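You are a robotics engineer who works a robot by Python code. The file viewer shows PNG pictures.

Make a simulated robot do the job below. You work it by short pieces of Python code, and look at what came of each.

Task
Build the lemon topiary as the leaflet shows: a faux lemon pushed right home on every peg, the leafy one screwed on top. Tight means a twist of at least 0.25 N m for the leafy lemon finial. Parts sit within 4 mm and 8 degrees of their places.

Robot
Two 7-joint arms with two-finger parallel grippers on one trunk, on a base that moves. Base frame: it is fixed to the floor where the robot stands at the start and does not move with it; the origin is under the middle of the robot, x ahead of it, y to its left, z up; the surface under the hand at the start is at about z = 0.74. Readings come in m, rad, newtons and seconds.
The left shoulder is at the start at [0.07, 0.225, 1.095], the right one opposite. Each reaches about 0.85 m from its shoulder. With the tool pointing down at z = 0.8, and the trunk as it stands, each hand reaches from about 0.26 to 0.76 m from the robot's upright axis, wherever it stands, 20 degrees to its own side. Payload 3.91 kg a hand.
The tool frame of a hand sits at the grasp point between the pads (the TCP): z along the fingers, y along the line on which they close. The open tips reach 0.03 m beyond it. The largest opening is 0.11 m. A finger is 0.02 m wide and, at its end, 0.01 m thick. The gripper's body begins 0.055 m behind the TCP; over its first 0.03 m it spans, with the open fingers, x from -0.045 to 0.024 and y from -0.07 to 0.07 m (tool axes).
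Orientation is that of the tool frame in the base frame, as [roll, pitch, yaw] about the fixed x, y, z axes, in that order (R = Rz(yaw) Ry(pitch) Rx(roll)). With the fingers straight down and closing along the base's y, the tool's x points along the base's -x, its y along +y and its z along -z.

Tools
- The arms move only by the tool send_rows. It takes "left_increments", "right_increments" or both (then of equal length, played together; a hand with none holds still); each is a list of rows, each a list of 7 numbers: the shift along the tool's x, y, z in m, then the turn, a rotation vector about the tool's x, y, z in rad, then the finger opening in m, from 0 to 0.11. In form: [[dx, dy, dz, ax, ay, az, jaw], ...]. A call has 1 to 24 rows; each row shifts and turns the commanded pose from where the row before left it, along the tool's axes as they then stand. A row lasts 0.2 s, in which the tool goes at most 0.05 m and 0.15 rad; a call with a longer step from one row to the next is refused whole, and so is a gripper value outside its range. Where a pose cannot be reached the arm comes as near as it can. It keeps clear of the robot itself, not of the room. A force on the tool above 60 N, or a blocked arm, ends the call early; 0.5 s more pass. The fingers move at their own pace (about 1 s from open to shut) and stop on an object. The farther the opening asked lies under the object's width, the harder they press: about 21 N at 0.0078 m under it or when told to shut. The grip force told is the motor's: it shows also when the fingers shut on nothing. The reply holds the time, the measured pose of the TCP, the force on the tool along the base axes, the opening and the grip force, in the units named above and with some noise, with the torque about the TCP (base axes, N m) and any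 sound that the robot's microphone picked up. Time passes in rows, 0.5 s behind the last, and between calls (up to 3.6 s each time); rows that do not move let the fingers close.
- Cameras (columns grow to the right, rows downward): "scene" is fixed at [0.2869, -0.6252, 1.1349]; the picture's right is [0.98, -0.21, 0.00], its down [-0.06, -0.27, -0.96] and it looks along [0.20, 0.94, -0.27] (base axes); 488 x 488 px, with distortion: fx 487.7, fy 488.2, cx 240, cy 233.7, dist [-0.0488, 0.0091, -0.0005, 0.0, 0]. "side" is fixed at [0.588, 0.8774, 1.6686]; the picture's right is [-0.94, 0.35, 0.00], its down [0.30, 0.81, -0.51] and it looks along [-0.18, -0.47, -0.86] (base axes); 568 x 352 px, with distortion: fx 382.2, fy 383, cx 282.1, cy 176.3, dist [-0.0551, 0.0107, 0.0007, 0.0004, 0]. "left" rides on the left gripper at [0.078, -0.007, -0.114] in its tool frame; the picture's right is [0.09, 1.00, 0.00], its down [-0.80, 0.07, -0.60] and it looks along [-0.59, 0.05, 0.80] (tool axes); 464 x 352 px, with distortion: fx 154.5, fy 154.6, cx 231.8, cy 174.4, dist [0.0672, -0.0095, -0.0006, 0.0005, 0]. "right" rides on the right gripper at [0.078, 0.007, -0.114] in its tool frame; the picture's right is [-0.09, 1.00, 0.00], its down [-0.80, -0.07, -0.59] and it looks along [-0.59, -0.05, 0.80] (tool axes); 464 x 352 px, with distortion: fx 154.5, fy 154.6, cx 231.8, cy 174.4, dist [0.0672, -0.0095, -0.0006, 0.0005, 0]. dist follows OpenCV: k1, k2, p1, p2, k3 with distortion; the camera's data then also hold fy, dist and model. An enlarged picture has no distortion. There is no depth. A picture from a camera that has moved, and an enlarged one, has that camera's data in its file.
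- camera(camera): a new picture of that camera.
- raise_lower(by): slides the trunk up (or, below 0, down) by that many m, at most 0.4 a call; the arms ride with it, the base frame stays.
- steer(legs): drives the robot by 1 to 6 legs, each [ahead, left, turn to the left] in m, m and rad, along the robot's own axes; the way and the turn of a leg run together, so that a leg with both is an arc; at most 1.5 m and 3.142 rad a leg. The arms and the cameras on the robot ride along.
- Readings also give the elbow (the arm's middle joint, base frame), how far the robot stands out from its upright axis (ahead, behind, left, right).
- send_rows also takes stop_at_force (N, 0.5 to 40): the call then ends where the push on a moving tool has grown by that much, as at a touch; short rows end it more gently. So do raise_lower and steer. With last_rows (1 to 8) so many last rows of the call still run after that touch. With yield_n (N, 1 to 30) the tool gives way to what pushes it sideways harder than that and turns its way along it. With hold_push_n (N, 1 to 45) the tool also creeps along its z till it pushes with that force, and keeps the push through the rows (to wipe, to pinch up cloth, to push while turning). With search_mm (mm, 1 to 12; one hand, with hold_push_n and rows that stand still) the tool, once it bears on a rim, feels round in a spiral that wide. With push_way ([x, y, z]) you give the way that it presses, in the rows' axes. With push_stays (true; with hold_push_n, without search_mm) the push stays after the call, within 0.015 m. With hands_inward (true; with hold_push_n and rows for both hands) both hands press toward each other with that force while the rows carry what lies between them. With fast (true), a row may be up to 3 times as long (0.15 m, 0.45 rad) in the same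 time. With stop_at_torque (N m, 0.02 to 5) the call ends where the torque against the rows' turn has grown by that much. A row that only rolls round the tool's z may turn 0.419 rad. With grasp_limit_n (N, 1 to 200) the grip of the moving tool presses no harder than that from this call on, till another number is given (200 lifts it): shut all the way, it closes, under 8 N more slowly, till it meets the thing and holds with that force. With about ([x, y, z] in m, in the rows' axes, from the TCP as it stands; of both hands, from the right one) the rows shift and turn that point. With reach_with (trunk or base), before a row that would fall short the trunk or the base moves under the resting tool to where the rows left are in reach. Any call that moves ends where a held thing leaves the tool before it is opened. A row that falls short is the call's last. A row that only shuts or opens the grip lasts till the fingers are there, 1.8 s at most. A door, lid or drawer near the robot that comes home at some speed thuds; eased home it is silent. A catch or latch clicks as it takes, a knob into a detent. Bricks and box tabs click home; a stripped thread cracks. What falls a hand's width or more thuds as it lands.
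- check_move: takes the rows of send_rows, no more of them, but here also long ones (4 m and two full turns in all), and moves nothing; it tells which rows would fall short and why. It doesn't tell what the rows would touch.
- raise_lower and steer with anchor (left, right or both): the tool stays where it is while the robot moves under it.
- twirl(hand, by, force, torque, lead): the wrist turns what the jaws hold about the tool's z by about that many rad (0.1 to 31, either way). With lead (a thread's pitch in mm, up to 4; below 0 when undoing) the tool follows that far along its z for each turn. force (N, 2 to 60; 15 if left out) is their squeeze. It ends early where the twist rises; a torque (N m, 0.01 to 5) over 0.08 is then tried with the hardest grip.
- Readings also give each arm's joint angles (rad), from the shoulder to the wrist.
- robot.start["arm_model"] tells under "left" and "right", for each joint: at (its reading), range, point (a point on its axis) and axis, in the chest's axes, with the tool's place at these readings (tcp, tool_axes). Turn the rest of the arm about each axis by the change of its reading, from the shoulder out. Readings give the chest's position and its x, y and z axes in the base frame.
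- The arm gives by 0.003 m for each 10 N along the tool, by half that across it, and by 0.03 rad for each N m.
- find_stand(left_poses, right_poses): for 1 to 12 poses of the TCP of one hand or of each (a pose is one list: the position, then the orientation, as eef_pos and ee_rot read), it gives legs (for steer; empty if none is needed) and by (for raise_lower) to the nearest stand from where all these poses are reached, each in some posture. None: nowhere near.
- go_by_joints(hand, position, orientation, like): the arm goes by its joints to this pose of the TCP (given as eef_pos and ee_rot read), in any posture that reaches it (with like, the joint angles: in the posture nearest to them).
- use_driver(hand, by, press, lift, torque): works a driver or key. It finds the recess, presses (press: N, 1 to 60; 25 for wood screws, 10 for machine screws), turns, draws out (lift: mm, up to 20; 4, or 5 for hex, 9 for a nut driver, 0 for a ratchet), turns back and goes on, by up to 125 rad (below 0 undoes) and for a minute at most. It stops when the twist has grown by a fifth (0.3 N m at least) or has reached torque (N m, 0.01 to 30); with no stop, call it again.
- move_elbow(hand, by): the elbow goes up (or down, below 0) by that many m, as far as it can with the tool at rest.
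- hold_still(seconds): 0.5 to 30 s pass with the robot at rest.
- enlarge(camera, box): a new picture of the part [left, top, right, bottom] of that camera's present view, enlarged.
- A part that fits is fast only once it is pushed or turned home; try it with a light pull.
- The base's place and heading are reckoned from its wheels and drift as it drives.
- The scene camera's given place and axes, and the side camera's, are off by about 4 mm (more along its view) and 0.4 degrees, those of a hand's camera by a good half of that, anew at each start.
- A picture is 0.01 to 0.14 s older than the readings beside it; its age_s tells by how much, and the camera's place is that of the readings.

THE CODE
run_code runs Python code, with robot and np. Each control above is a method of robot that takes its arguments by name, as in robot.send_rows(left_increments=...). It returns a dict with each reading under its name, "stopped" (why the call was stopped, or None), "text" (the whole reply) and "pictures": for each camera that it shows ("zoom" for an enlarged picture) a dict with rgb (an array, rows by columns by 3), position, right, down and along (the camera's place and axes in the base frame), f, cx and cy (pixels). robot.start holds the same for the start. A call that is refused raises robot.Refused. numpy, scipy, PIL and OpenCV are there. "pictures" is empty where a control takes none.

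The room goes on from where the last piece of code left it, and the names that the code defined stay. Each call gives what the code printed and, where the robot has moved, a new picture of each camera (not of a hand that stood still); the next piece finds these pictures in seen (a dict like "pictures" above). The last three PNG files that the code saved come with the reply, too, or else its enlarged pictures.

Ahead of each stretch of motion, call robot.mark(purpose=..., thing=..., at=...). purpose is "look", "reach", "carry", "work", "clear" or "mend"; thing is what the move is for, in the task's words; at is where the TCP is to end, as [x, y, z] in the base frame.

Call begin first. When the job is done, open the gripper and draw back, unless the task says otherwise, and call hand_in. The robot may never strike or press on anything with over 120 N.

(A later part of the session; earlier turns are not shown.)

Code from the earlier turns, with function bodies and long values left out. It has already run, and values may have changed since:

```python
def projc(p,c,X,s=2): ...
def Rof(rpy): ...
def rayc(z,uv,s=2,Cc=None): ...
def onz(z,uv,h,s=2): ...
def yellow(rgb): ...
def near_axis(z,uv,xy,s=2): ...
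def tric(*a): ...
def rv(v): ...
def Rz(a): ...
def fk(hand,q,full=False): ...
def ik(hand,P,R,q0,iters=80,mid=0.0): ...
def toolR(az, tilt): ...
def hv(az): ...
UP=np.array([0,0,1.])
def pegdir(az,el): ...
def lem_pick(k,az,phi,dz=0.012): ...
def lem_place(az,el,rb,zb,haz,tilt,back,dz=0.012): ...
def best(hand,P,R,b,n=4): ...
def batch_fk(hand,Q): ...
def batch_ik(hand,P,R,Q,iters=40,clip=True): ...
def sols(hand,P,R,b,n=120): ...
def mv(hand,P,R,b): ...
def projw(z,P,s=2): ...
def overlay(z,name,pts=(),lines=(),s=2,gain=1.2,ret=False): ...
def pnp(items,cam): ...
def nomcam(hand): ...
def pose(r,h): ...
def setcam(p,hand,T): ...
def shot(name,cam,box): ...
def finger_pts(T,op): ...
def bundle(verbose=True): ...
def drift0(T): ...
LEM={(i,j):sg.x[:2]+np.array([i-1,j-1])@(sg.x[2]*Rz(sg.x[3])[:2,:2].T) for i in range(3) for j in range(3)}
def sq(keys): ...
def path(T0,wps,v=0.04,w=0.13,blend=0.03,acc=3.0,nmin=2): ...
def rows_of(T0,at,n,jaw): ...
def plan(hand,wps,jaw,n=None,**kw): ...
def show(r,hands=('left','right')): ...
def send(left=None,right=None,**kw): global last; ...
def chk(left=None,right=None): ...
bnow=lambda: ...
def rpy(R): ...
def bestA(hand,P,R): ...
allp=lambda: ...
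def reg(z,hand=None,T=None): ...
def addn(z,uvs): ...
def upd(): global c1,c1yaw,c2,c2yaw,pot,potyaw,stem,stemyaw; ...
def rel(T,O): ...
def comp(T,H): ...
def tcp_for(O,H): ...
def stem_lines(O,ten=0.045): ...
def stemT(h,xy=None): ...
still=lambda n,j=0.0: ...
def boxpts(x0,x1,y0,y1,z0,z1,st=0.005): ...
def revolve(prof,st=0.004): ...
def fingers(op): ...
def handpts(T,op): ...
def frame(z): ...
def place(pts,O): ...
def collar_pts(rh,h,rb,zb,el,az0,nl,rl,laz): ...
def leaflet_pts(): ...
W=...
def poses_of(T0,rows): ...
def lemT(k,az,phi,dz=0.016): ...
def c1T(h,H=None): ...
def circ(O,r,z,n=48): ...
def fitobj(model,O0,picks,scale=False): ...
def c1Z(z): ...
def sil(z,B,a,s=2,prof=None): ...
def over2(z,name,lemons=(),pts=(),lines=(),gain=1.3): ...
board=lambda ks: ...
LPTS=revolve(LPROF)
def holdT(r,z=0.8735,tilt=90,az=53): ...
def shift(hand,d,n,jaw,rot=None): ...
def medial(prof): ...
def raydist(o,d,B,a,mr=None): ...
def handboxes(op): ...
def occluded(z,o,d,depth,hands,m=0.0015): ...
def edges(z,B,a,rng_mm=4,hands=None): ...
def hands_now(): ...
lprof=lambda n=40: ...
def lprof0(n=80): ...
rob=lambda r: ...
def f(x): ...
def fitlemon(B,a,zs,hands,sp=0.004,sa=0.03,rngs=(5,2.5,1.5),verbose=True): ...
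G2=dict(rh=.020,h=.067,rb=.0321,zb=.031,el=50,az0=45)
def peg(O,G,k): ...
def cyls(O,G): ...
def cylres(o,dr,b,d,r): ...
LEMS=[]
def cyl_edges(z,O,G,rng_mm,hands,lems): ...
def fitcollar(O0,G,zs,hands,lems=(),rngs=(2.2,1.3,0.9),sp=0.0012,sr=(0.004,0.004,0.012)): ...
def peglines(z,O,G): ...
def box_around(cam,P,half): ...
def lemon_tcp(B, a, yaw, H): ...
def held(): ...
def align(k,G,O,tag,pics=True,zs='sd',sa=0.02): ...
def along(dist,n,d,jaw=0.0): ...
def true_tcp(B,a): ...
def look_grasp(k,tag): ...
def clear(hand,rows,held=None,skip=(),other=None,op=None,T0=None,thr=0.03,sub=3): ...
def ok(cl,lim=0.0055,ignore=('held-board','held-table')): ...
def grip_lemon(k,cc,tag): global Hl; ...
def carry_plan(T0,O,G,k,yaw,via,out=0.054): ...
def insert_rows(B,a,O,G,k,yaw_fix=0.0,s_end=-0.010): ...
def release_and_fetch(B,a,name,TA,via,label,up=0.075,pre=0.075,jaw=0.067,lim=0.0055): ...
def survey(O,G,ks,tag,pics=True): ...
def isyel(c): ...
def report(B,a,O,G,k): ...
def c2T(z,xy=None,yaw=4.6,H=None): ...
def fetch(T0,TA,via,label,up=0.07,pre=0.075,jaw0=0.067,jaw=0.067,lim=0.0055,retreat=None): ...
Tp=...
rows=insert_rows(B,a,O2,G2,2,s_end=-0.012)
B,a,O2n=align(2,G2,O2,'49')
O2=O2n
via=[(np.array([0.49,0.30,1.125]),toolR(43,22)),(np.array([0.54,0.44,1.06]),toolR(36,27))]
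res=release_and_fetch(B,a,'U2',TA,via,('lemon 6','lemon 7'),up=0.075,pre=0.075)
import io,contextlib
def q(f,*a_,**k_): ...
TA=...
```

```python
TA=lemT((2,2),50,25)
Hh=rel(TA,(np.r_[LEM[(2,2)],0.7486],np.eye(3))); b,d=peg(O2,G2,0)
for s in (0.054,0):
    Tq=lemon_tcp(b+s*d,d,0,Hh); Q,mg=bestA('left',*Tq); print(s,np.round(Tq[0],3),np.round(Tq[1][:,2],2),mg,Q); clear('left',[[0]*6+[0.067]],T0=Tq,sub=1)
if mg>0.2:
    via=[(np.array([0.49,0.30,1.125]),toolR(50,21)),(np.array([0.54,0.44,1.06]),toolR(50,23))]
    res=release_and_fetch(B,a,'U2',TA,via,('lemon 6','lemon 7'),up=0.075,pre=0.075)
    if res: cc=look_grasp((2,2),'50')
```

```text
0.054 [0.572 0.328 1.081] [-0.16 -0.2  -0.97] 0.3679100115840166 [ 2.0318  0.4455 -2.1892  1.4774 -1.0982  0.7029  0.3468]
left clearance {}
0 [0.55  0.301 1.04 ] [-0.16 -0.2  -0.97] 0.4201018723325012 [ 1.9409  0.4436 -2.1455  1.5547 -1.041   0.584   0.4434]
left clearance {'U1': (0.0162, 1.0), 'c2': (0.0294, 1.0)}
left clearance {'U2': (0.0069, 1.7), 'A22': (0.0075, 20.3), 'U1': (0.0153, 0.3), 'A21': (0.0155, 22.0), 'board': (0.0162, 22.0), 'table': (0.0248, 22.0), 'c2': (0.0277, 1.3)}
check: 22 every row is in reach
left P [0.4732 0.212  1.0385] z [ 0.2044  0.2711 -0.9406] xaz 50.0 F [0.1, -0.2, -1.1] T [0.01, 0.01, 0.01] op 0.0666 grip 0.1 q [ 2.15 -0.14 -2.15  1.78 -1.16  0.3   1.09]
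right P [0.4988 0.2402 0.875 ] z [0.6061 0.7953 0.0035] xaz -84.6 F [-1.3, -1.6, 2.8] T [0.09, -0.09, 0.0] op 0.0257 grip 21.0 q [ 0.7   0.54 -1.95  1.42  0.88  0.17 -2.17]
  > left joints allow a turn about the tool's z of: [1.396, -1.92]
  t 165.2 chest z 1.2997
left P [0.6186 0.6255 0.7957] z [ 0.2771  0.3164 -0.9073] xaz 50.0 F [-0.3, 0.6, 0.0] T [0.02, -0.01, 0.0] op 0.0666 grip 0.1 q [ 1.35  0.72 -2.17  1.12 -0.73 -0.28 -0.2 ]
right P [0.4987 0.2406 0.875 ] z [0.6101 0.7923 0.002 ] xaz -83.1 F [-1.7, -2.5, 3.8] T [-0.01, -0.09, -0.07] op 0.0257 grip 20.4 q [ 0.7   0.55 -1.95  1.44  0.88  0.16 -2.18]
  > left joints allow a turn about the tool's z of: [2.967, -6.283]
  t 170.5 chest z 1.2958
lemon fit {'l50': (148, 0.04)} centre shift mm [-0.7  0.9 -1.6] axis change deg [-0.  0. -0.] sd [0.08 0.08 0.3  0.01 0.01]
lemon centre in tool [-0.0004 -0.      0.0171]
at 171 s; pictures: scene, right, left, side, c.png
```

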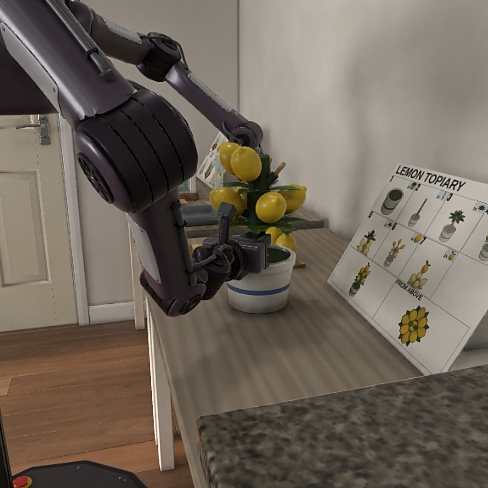

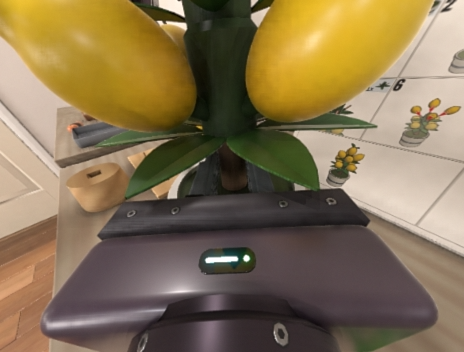

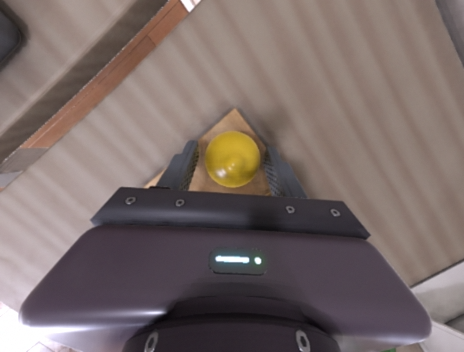

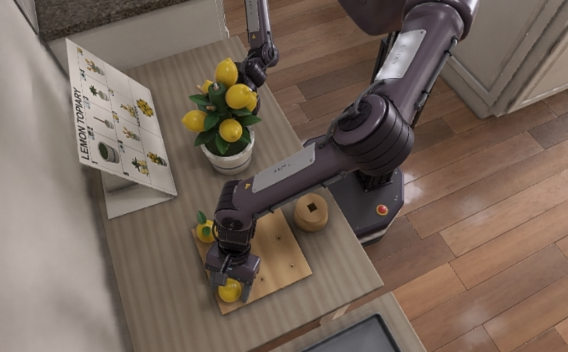

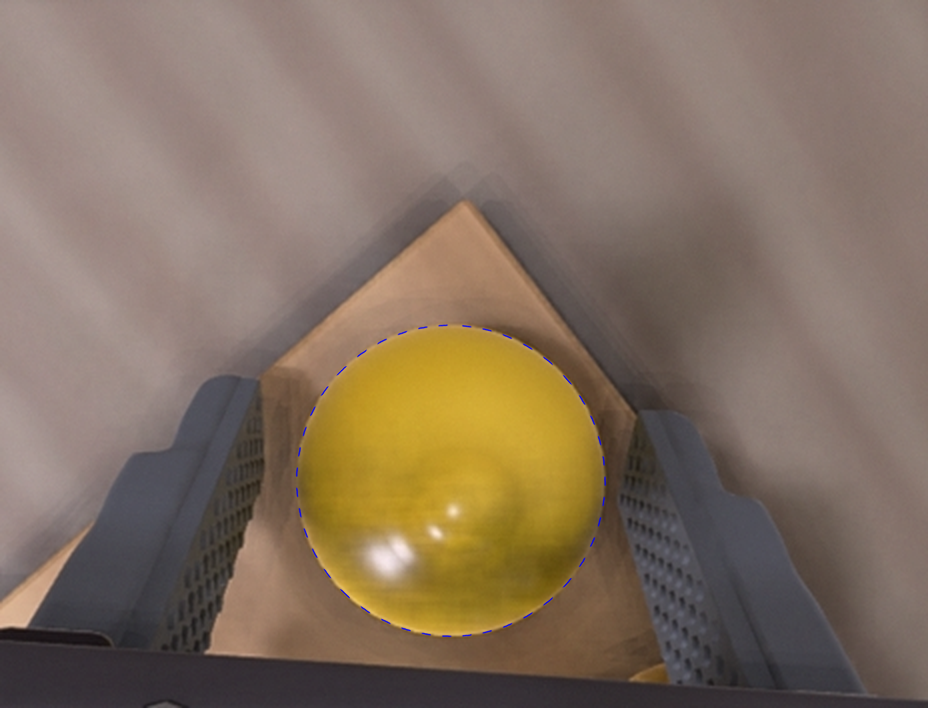

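```python
Tt=grip_lemon((2,2),cc,'51')
L,good,Tp=carry_plan(Tt,O2,G2,0,0,[(np.array([0.60,0.52,0.93]),50,76,0),(np.array([0.57,0.365,1.052]),50,55,0)])
print(good,len(L),Tp(0.039))
if good:
    robot.mark(purpose='carry',thing='lemon 7',at=[float(x) for x in Tp(0)[0]])
    send(L+still(1))
    B,a,O2n=align(0,G2,O2,'52')
```

```text
left P [0.6187 0.6238 0.7974] z [ 0.2754  0.3226 -0.9056] xaz 49.7 F [-0.6, -0.4, 0.5] T [0.02, -0.02, 0.01] op 0.0509 grip 21.0 q [ 1.35  0.71 -2.17  1.11 -0.74 -0.29 -0.2 ]
right P [0.4988 0.2406 0.875 ] z [0.6085 0.7935 0.0026] xaz -81.7 F [-1.0, -2.5, 3.4] T [0.01, -0.1, -0.04] op 0.0257 grip 21.3 q [ 0.7   0.55 -1.95  1.44  0.88  0.16 -2.18]
  > left joints allow a turn about the tool's z of: [2.967, -6.283]
  t 172.1 chest z 1.2958
lemon fit {'l51': (106, 0.04)} centre shift mm [-0.8 -0.2  0.3] axis change deg [ 0.  0. -0.] sd [0.1  0.1  0.35 0.01 0.01]
in hand [-0.0002 -0.0005  0.017 ] [ 0.4241  0.0014 -0.9056]
left clearance {'held-board': (0.0014, 0.3), 'held-table': (0.0096, 0.3), 'held-c2': (0.01, 18.0), 'A21': (0.0171, 0.3), 'board': (0.0181, 0.3), 'table': (0.0268, 0.3), 'held-A21': (0.0283, 0.3)}
check: 18 every row is in reach
left clearance {'U1': (0.0167, 1.0), 'c2': (0.0289, 1.0)}
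True 18 (array([0.5667, 0.3203, 1.0705]), array([[ 0.6235,  0.7652, -0.1604],
       [ 0.7372, -0.6437, -0.2055],
       [-0.2605,  0.0099, -0.9654]]))
left P [0.5683 0.3228 1.0692] z [-0.163  -0.2063 -0.9648] xaz 50.2 F [0.1, 0.4, -0.3] T [-0.03, 0.02, -0.01] op 0.0509 grip 21.1 q [ 1.9   0.48 -1.99  1.47 -1.25  0.57  0.3 ]
right P [0.4988 0.2405 0.875 ] z [0.6093 0.7929 0.002 ] xaz -83.3 F [-2.2, -1.7, 2.9] T [0.03, -0.07, 0.03] op 0.0257 grip 21.4 q [ 0.7   0.54 -1.95  1.42  0.88  0.17 -2.17]
  > left joints allow a turn about the tool's z of: [3.665, -2.793]
  t 177.1 chest z 1.3011
lemon fit {'s52': (86, 0.08), 'd52': (24, 0.03)} centre shift mm [ 0.6 -1.3 -0.5] axis change deg [-0.6  0.4  0. ] sd [0.13 0.29 0.1  0.6  0.91]
collar fit [0.5124 0.2567 0.9685] [0.0024 0.0019 1.    ] 5.53 shift mm [-1.1  0.4  0.3] [('s', 3, -0.0), ('s', 3, -0.0), ('s', 4, 0.0), ('d', 4, 0.0)]
along 39.1 mm; off tangential -2.5, normal -3.4 mm; tilt tangential 0.8, normal -0.1 deg
at 177 s; pictures: scene, left, side, a.png, b.png
```

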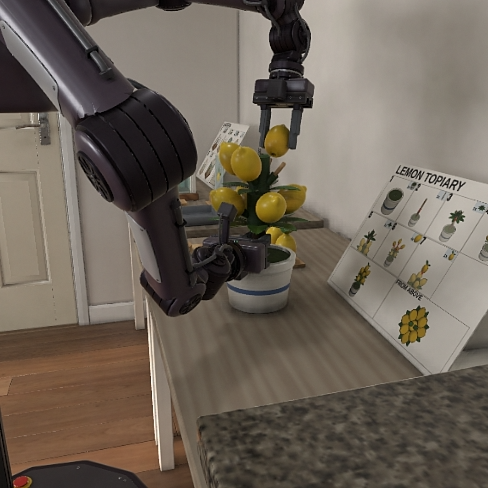

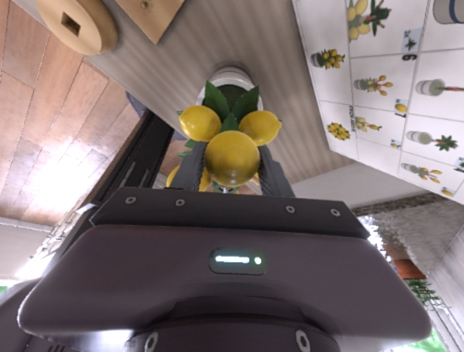

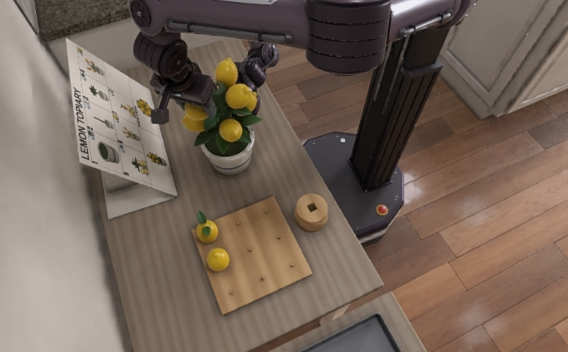

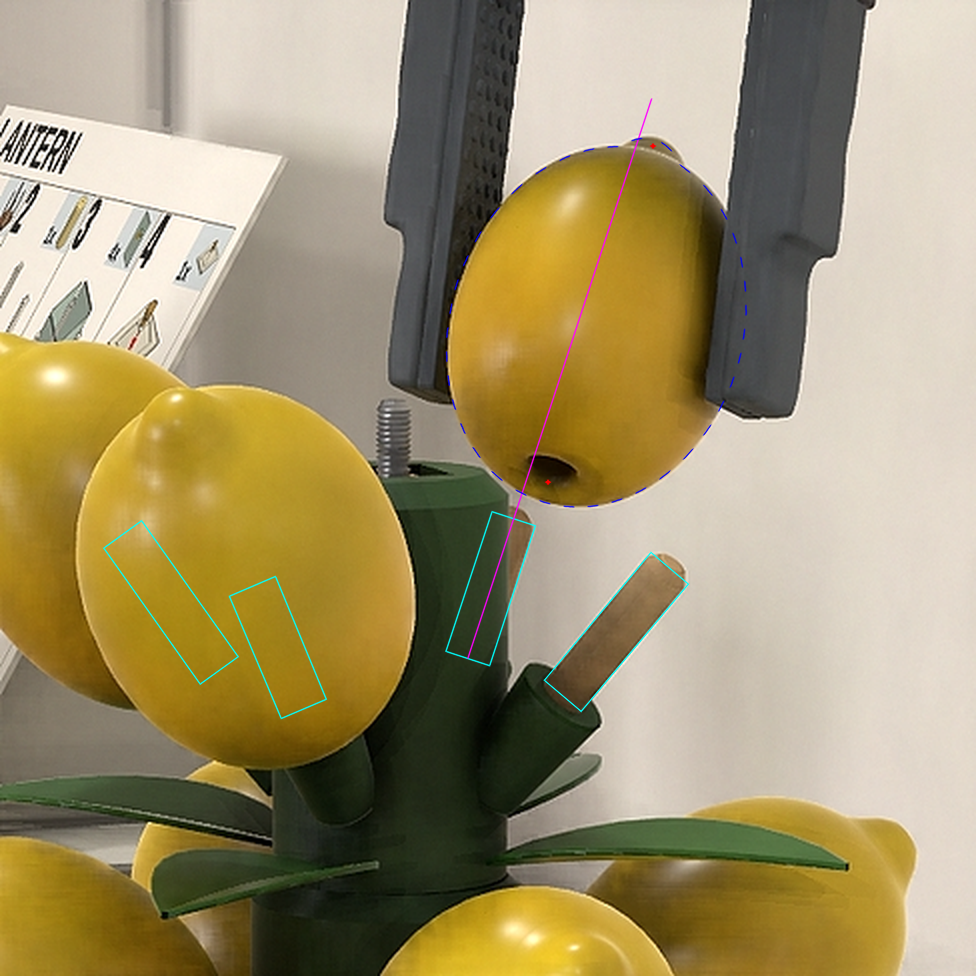

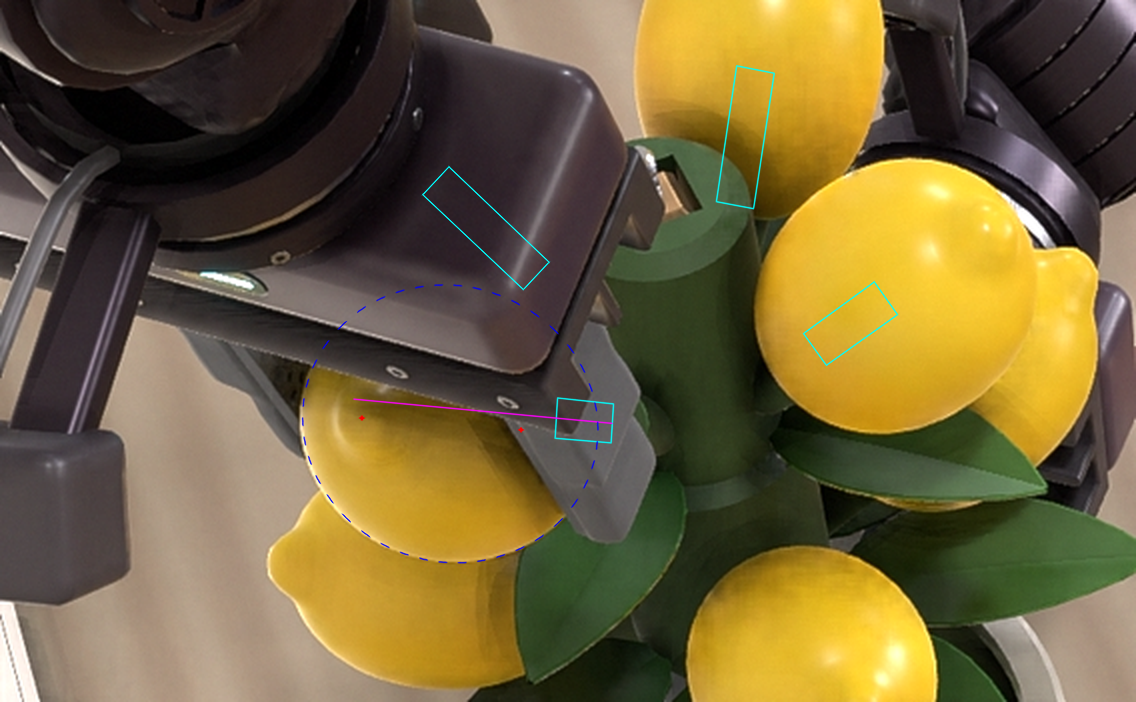

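```python
O2s=survey(O2n,G2,[1,2],'53',pics=False)
def ring(O,r,h): return [O[0]+O[1]@(hv(t)*r+UP*h) for t in range(0,361,10)]
for z,nm in (('d52','b'),('d48','a')):
    Oq=O2n if z=='d52' else (np.array([0.5132,0.2559,0.9682]),O2[1])
    over2(z,nm,[],[],[(ring(Oq,0.02,0.063),(255,0,0)),(ring(Oq,0.016,0.067),(255,0,255)),(ring(Oq,0.02,0.0),(255,0,0))],gain=1.8)
```

```text
collar fit [0.5124 0.2569 0.9684] [0.0017 0.0023 1.    ] 5.51 shift mm [ 0.   0.2 -0.1] [('s', 3, -0.0), ('s', 3, -0.0), ('s', 4, -0.0), ('d', 4, -0.1)]
peg 1 along mm -1.7 off 2.1 angle 3.1
peg 2 along mm -1.6 off 1.6 angle 1.7
at 177 s; pictures: b.png, a.png
```

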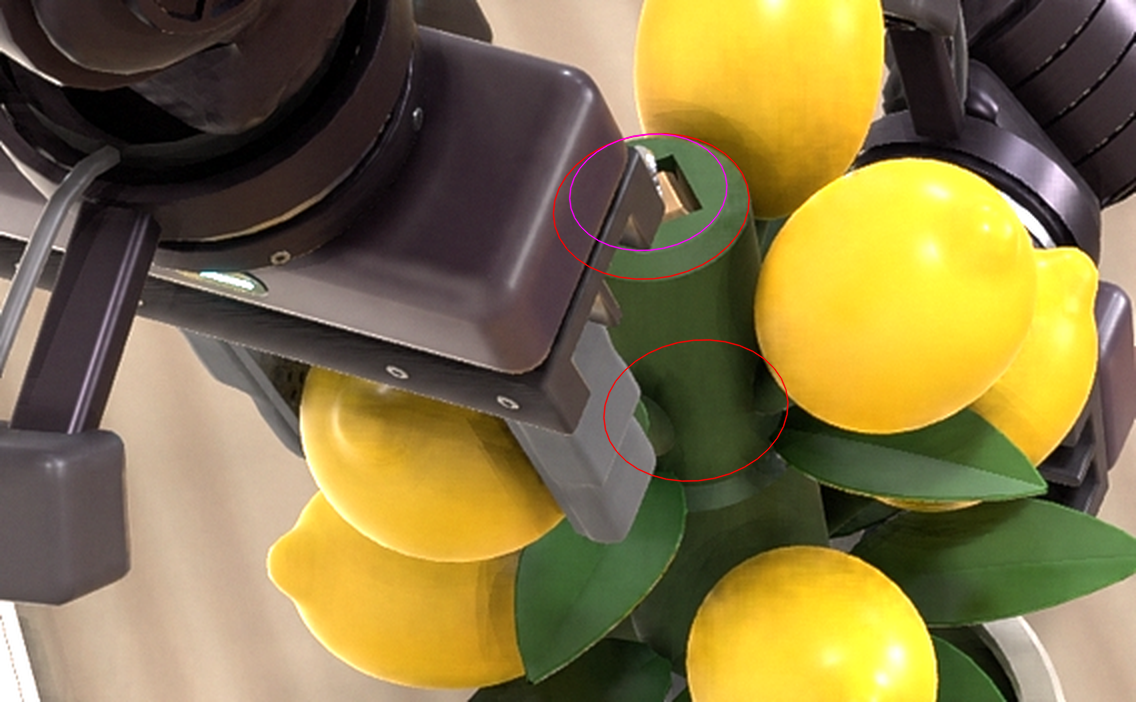

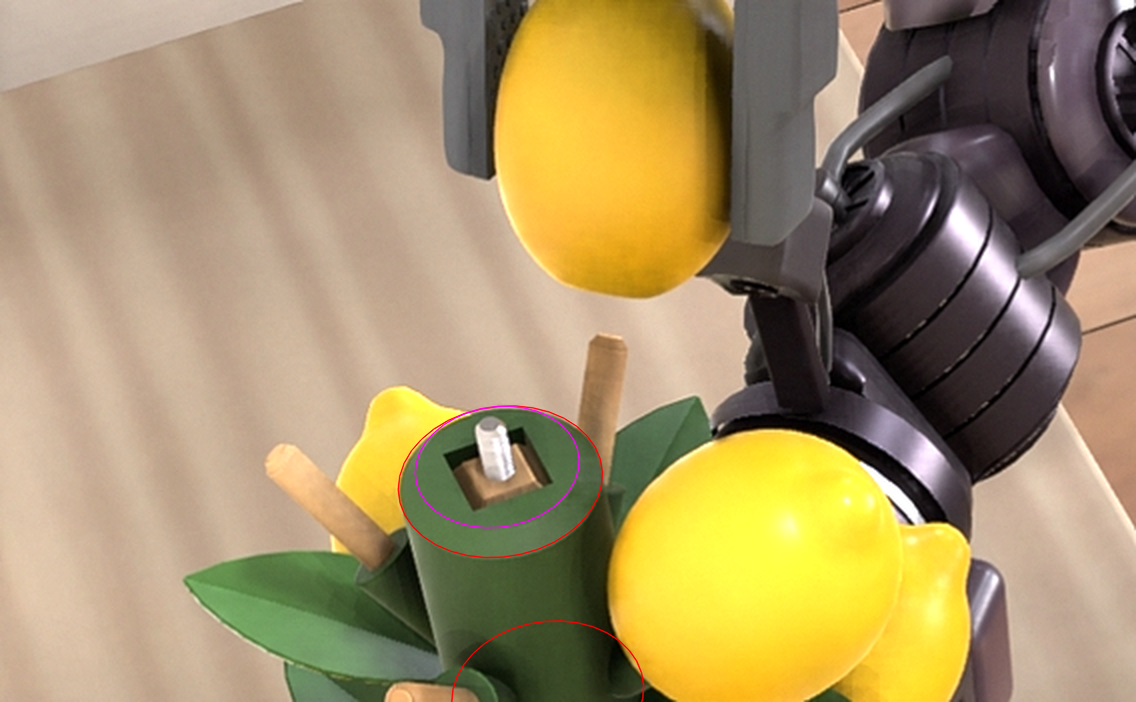

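```python
O2=(O2s[0]+np.array([0,0.0002,0]),O2s[1])
rows=insert_rows(B,a,O2,G2,0,s_end=-0.012)
robot.mark(purpose='work',thing='lemon 7 onto its upper peg',at=[float(x) for x in Tp(0)[0]])
send(rows,stop_at_force=8)
B,a,O2n=align(0,G2,O2,'54')
```

```text
STOPPED: stopped in row 14 (left hand): the force on the tool changed by as much as was asked; the commanded pose now lies on the row's line, as far along as the tool got
left P [0.5487 0.3009 1.0394] z [-0.163  -0.2063 -0.9648] xaz 50.2 F [0.2, -0.4, 1.4] T [0.01, 0.01, 0.04] op 0.0509 grip 21.6 q [ 1.85  0.48 -1.98  1.55 -1.18  0.49  0.4 ]
right P [0.4986 0.2404 0.875 ] z [0.6093 0.7929 0.0026] xaz -107.3 F [0.1, 0.5, 0.2] T [-0.02, 0.02, 0.0] op 0.0257 grip 20.7 q [ 0.7   0.54 -1.95  1.42  0.88  0.17 -2.18]
  > left joints allow a turn about the tool's z of: [3.665, -2.618]
  > stopped in row 14 (left hand): the force on the tool changed by as much as was asked; the commanded pose now lies on the row's line, as far along as the tool got
  t 180.4 chest z 1.3003
lemon fit {'s54': (30, 0.08), 'd54': (36, 0.05)} centre shift mm [-0.3 -0.7 -0.2] axis change deg [-0.2  0.2  0. ] sd [0.24 0.22 0.2  1.08 1.05]
collar fit [0.5122 0.2571 0.9682] [0.0013 0.0023 1.    ] 5.56 shift mm [-0.2 -0.  -0.2] [('s', 3, 0.0), ('s', 3, -0.0), ('s', 4, 0.0)]
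along -2.4 mm; off tangential -0.3, normal 0.4 mm; tilt tangential 0.3, normal -0.2 deg
at 180 s; pictures: scene, right, left, side, a.png, b.png
```

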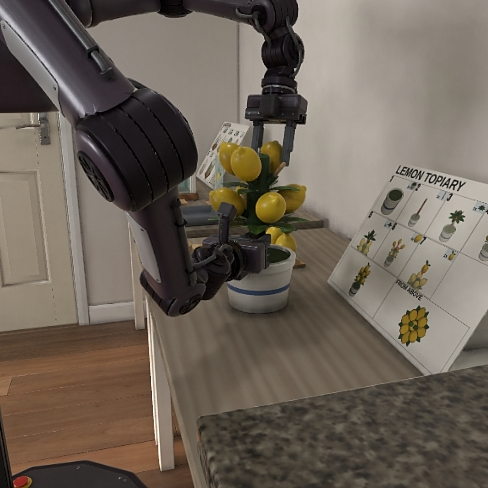

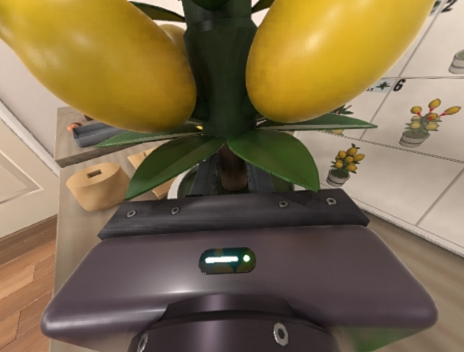

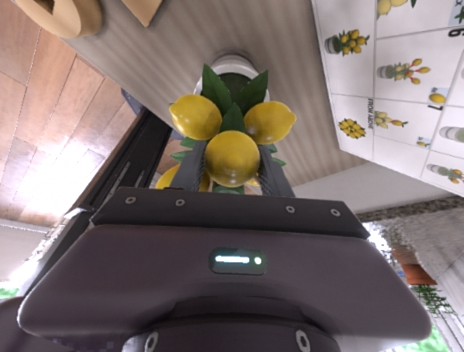

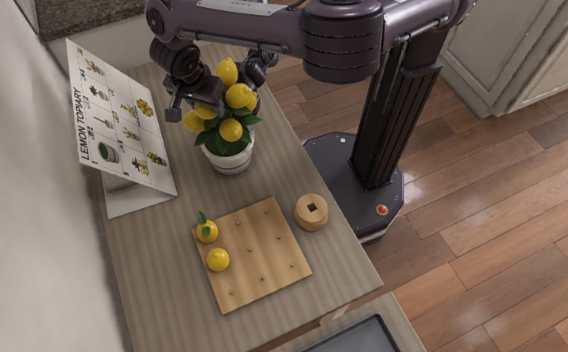

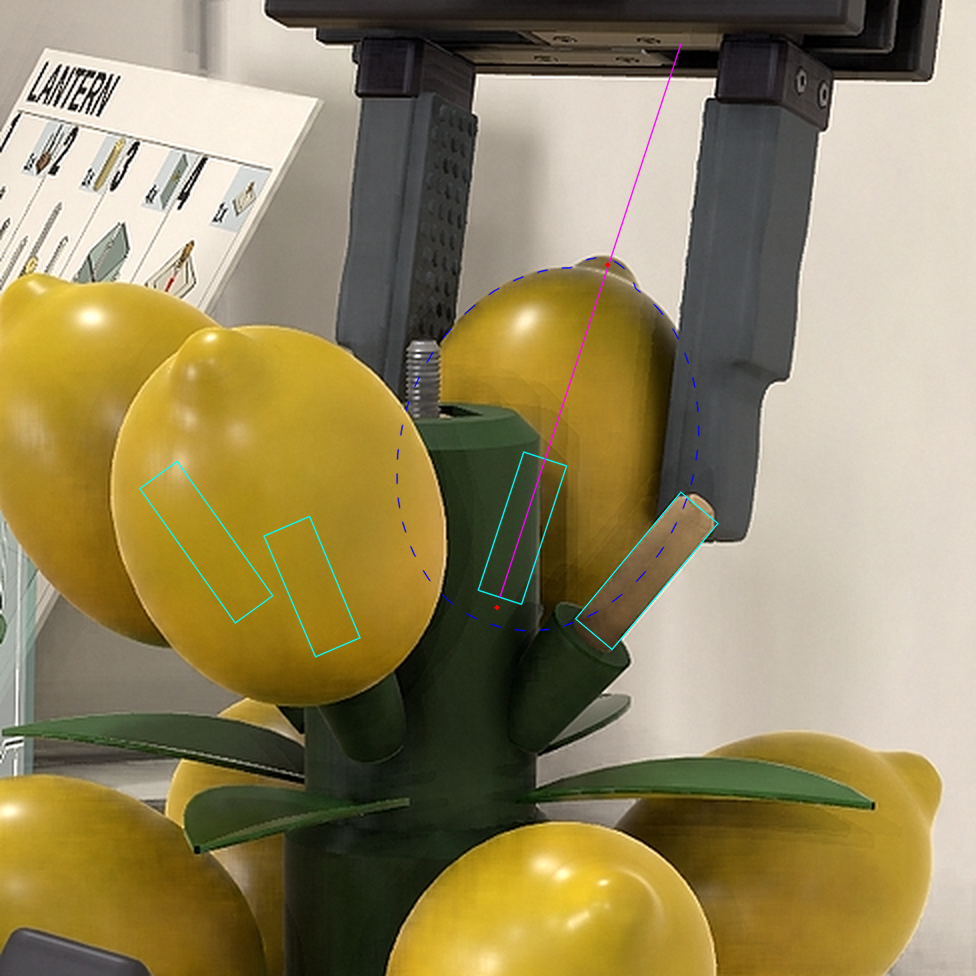

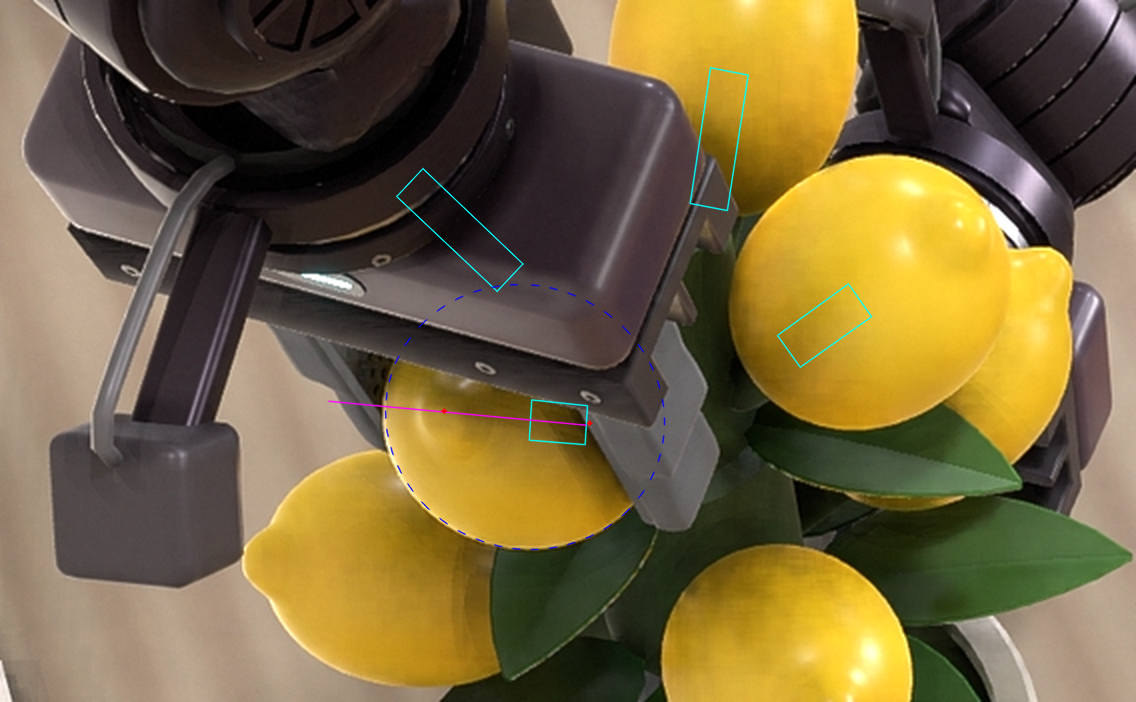

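```python
O2=O2n
b,d=peg(O2,G2,3)
W['U0']=place(LPTS,(B,frame(a)))
for az in (-50,-40,-30):
  for phi in (25,30,35,40):
    TA=lemT((2,1),az,phi); cl=q(clear,'left',[[0]*6+[0.067]],T0=TA,sub=1,skip=('A21',)); Q,mg=bestA('left',*TA)
    Hh=rel(TA,(np.r_[LEM[(2,1)],0.7486],np.eye(3))); out=[]
    for s in (0.054,0):
        Tq=lemon_tcp(b+s*d,d,-39.5-az,Hh); Q2,m2=bestA('left',*Tq); out.append((round(m2,2),q(clear,'left',[[0]*6+[0.067]],T0=Tq,sub=1)))
    print(az,phi,{k:v for k,v in cl.items() if v<0.02},round(mg,2),out,np.round(Q2,2) if Q2 is not None else None)
```

```text
-50 25 {'board': 0.0161} 0.82 [(np.float64(0.07), {}), (np.float64(0.2), {'c2': 0.0293, 'U2': 0.0141, 'U0': 0.0153})] [ 1.99 -0.18 -2.36  1.19 -1.15  0.86 -1.01]
-50 30 {'board': 0.0159} 0.9 [(np.float64(0.2), {}), (np.float64(0.28), {'c2': 0.0293, 'U2': 0.0152, 'U0': 0.0165})] [ 2.01 -0.08 -2.29  1.31 -1.1   0.72 -0.93]
-50 35 {'board': 0.0158} 0.95 [(np.float64(0.31), {}), (np.float64(0.33), {'c2': 0.0293, 'U2': 0.0162, 'U0': 0.0174})] [ 2.02  0.02 -2.24  1.42 -1.05  0.6  -0.88]
-50 40 {'board': 0.0159} 0.94 [(np.float64(0.36), {}), (np.float64(0.4), {'c2': 0.0293, 'U2': 0.0167, 'U0': 0.0179})] [ 1.99  0.12 -2.15  1.51 -1.06  0.45 -0.87]
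-40 25 {'board': 0.0161, 'A20': 0.0178} 0.87 [(np.float64(0.07), {}), (np.float64(0.2), {'c2': 0.0293, 'U2': 0.0141, 'U0': 0.0153})] [ 1.99 -0.18 -2.36  1.19 -1.15  0.86 -1.01]
-40 30 {'board': 0.0159, 'A20': 0.0171} 0.95 [(np.float64(0.2), {}), (np.float64(0.28), {'c2': 0.0293, 'U2': 0.0152, 'U0': 0.0165})] [ 2.01 -0.08 -2.29  1.31 -1.1   0.72 -0.93]
-40 35 {'board': 0.0158, 'A20': 0.0164} 1.03 [(np.float64(0.31), {}), (np.float64(0.33), {'c2': 0.0293, 'U2': 0.0162, 'U0': 0.0174})] [ 2.02  0.02 -2.24  1.42 -1.05  0.6  -0.88]
-40 40 {'board': 0.0159, 'A20': 0.0159} 1.06 [(np.float64(0.36), {}), (np.float64(0.4), {'c2': 0.0293, 'U2': 0.0167, 'U0': 0.0179})] [ 1.99  0.12 -2.15  1.51 -1.06  0.45 -0.87]
-30 25 {'board': 0.0162, 'A20': 0.0124, 'fleaves': 0.0177} 0.91 [(np.float64(0.07), {}), (np.float64(0.2), {'c2': 0.0293, 'U2': 0.0141, 'U0': 0.0153})] [ 1.99 -0.18 -2.36  1.19 -1.15  0.86 -1.01]
-30 30 {'board': 0.0159, 'A20': 0.0119, 'fleaves': 0.0199} 1.0 [(np.float64(0.2), {}), (np.float64(0.28), {'c2': 0.0293, 'U2': 0.0152, 'U0': 0.0165})] [ 2.01 -0.08 -2.29  1.31 -1.1   0.72 -0.93]
-30 35 {'board': 0.0158, 'A20': 0.0112} 1.08 [(np.float64(0.31), {}), (np.float64(0.33), {'c2': 0.0293, 'U2': 0.0162, 'U0': 0.0174})] [ 2.02  0.02 -2.24  1.42 -1.05  0.6  -0.88]
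-30 40 {'board': 0.0158, 'A20': 0.0107} 1.15 [(np.float64(0.36), {}), (np.float64(0.4), {'c2': 0.0293, 'U2': 0.0167, 'U0': 0.0179})] [ 1.99  0.12 -2.15  1.51 -1.06  0.45 -0.87]
at 180 s; pictures: none, as the robot has not moved
```

```python
TA=lemT((2,1),-40,35)
via=[(np.array([0.585,0.43,1.05]),toolR(12,8))]
res=release_and_fetch(B,a,'U0',TA,via,('lemon 7','lemon 8'),up=0.07,pre=0.085)
if res:
    cc=look_grasp((2,1),'55')
    O2s=survey(O2,G2,[0,1,2],'56',pics=True)
```

```text
left clearance {'fleaves': (0.0046, 20.0), 'U0': (0.0071, 0.3), 'A21': (0.0075, 23.0), 'U1': (0.0145, 0.3), 'board': (0.0158, 24.0), 'A20': (0.0159, 22.7), 'table': (0.0246, 24.0), 'c2': (0.0288, 0.3)}
check: 24 every row is in reach
at 180 s; pictures: scene, side
```

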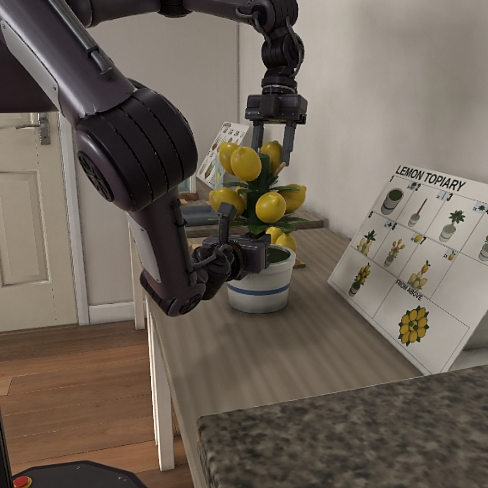

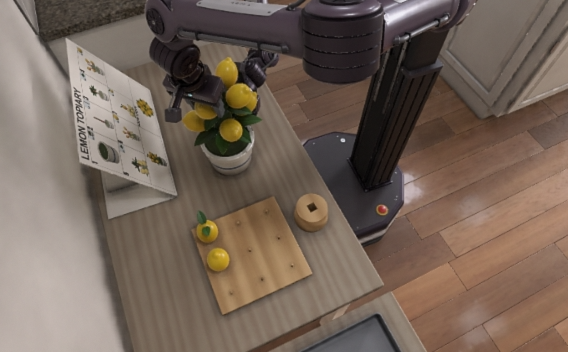

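```python
TA=lemT((2,1),-55,35)
via=[(np.array([0.58,0.44,1.05]),toolR(5,8))]
T0=true_tcp(B,a)
wp=[(T0[0]-0.07*T0[1][:,2],T0[1])]+via+[(TA[0]+UP*0.085,TA[1]),TA]
at,m=path(T0,wp,v=[0.028]+[0.045]*2+[0.022],blend=0.02); print(m); L=rows_of(T0,at,m,0.067); clear('left',L,T0=T0); chk(L)
# alternative: come in along the fingers, so that no finger sweeps down past the leaf
TA2=lemT((2,1),-42,35)
via=[(np.array([0.575,0.45,1.04]),toolR(8,10))]
wp=[(T0[0]-0.07*T0[1][:,2],T0[1])]+via+[(TA2[0]-0.08*TA2[1][:,2],TA2[1]),TA2]
at,m=path(T0,wp,v=[0.028]+[0.045]*2+[0.022],blend=0.02); print(m); L2=rows_of(T0,at,m,0.067); clear('left',L2,T0=T0); chk(L2)
clear('left',[[*(TA2[1].T@UP*0.01),0,0,0,0]]*8,T0=TA2,op=0.052,skip=('A21',))
```

```text
25
left clearance {'U0': (0.0071, 0.3), 'A21': (0.0075, 24.7), 'fleaves': (0.0137, 20.7), 'U1': (0.0145, 0.3), 'board': (0.0158, 25.0), 'table': (0.0244, 25.0), 'A20': (0.0264, 24.0), 'c2': (0.0288, 0.3)}
check: 25 every row is in reach
24
left clearance {'U0': (0.0071, 0.3), 'A21': (0.0075, 22.3), 'U1': (0.0145, 0.3), 'board': (0.0158, 24.0), 'A20': (0.0177, 24.0), 'table': (0.0245, 24.0), 'c2': (0.0288, 0.3), 'fleaves': (0.0288, 23.7)}
check: 24 every row is in reach
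left clearance {'fleaves': (0.0061, 5.7), 'board': (0.0192, 0.3), 'A20': (0.02, 0.7), 'table': (0.0278, 0.3)}
at 180 s; pictures: scene, side
```

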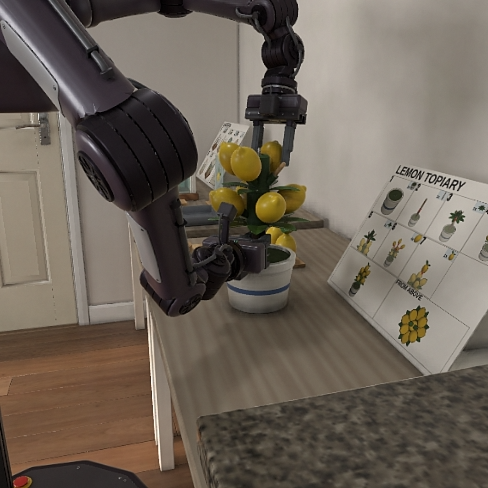

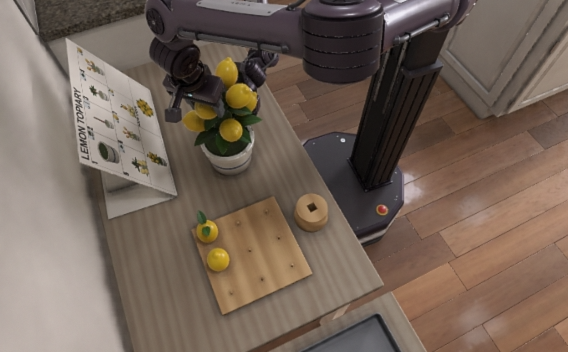

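```python
TA=lemT((2,1),-52,35)
via=[(np.array([0.578,0.45,1.035]),toolR(4,10))]
wp=[(T0[0]-0.07*T0[1][:,2],T0[1])]+via+[(TA[0]-0.08*TA[1][:,2],TA[1]),TA]
at,m=path(T0,wp,v=[0.028]+[0.046]*2+[0.024],w=0.138,blend=0.02); print(m); L=rows_of(T0,at,m,0.067); cl=clear('left',L,T0=T0); c=chk(L)
clear('left',[[*(TA[1].T@UP*0.01),0,0,0,0]]*8,T0=TA,op=0.052,skip=('A21',))
if ok(cl) and 'every row' in c['text'] and m<=24:
    LEMS.append((B,a))
    robot.mark(purpose='clear',thing='lemon 7',at=[float(x) for x in wp[0][0]])
    send(still(1,0.067))
    robot.mark(purpose='reach',thing='lemon 8',at=[float(x) for x in TA[0]])
    send(L)
    cc=look_grasp((2,1),'55')
    O2s=survey(O2,G2,[0,1,2],'56',pics=True)
```

```text
24
left clearance {'U0': (0.0071, 0.3), 'A21': (0.0075, 23.7), 'U1': (0.0145, 0.3), 'board': (0.0159, 24.0), 'table': (0.0245, 24.0), 'A20': (0.0246, 24.0), 'c2': (0.0288, 0.3)}
check: 24 every row is in reach
left clearance {'fleaves': (0.012, 4.7), 'board': (0.0192, 0.3), 'A20': (0.0249, 0.7), 'table': (0.0278, 0.3)}
left P [0.549  0.3011 1.0398] z [-0.1643 -0.2078 -0.9643] xaz 50.2 F [-0.2, -0.7, 0.3] T [-0.02, -0.01, 0.01] op 0.0668 grip 0.0 q [ 1.85  0.48 -1.98  1.55 -1.18  0.49  0.4 ]
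right P [0.4986 0.2404 0.875 ] z [0.6077 0.7941 0.0024] xaz -95.5 F [-0.1, 0.3, 0.7] T [-0.03, -0.04, -0.01] op 0.0257 grip 21.2 q [ 0.7   0.54 -1.95  1.42  0.88  0.17 -2.18]
  > left joints allow a turn about the tool's z of: [3.665, -2.618]
  t 181.2 chest z 1.3004
left P [0.6257 0.555  0.7956] z [ 0.3544 -0.4542 -0.8173] xaz -52.2 F [0.3, -0.4, -0.5] T [0.0, 0.01, 0.01] op 0.0668 grip 0.1 q [ 1.21  0.85 -2.1   1.02 -0.18  0.48 -1.99]
right P [0.4986 0.2406 0.875 ] z [0.6085 0.7935 0.0018] xaz -117.6 F [-0.8, -1.9, -0.8] T [-0.09, 0.02, -0.06] op 0.0257 grip 20.9 q [ 0.7   0.54 -1.95  1.42  0.89  0.17 -2.17]
  > left joints allow a turn about the tool's z of: [1.222, -6.283]
  t 186.9 chest z 1.301
lemon fit {'l55': (127, 0.03)} centre shift mm [ 1.4  0.3 -0.3] axis change deg [ 0. -0.  0.] sd [0.08 0.1  0.33 0.01 0.01]
lemon centre in tool [-0.0026 -0.0007  0.0156]
collar fit [0.5121 0.2565 0.9682] [0.0006 0.0022 1.    ] 5.52 shift mm [-0.1 -0.5 -0.1] [('s', 3, 0.0), ('s', 3, -0.0), ('s', 4, 0.0), ('d', 3, -0.1), ('d', 3, -0.1), ('d', 4, -0.0), ('d', 4, -0.0)]
peg 0 along mm -1.3 off 1.0 angle 1.2
peg 1 along mm -1.5 off 1.7 angle 3.0
peg 2 along mm -1.1 off 2.0 angle 2.0
at 187 s; pictures: scene, right, left, side, c.png, a.png, b.png
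```

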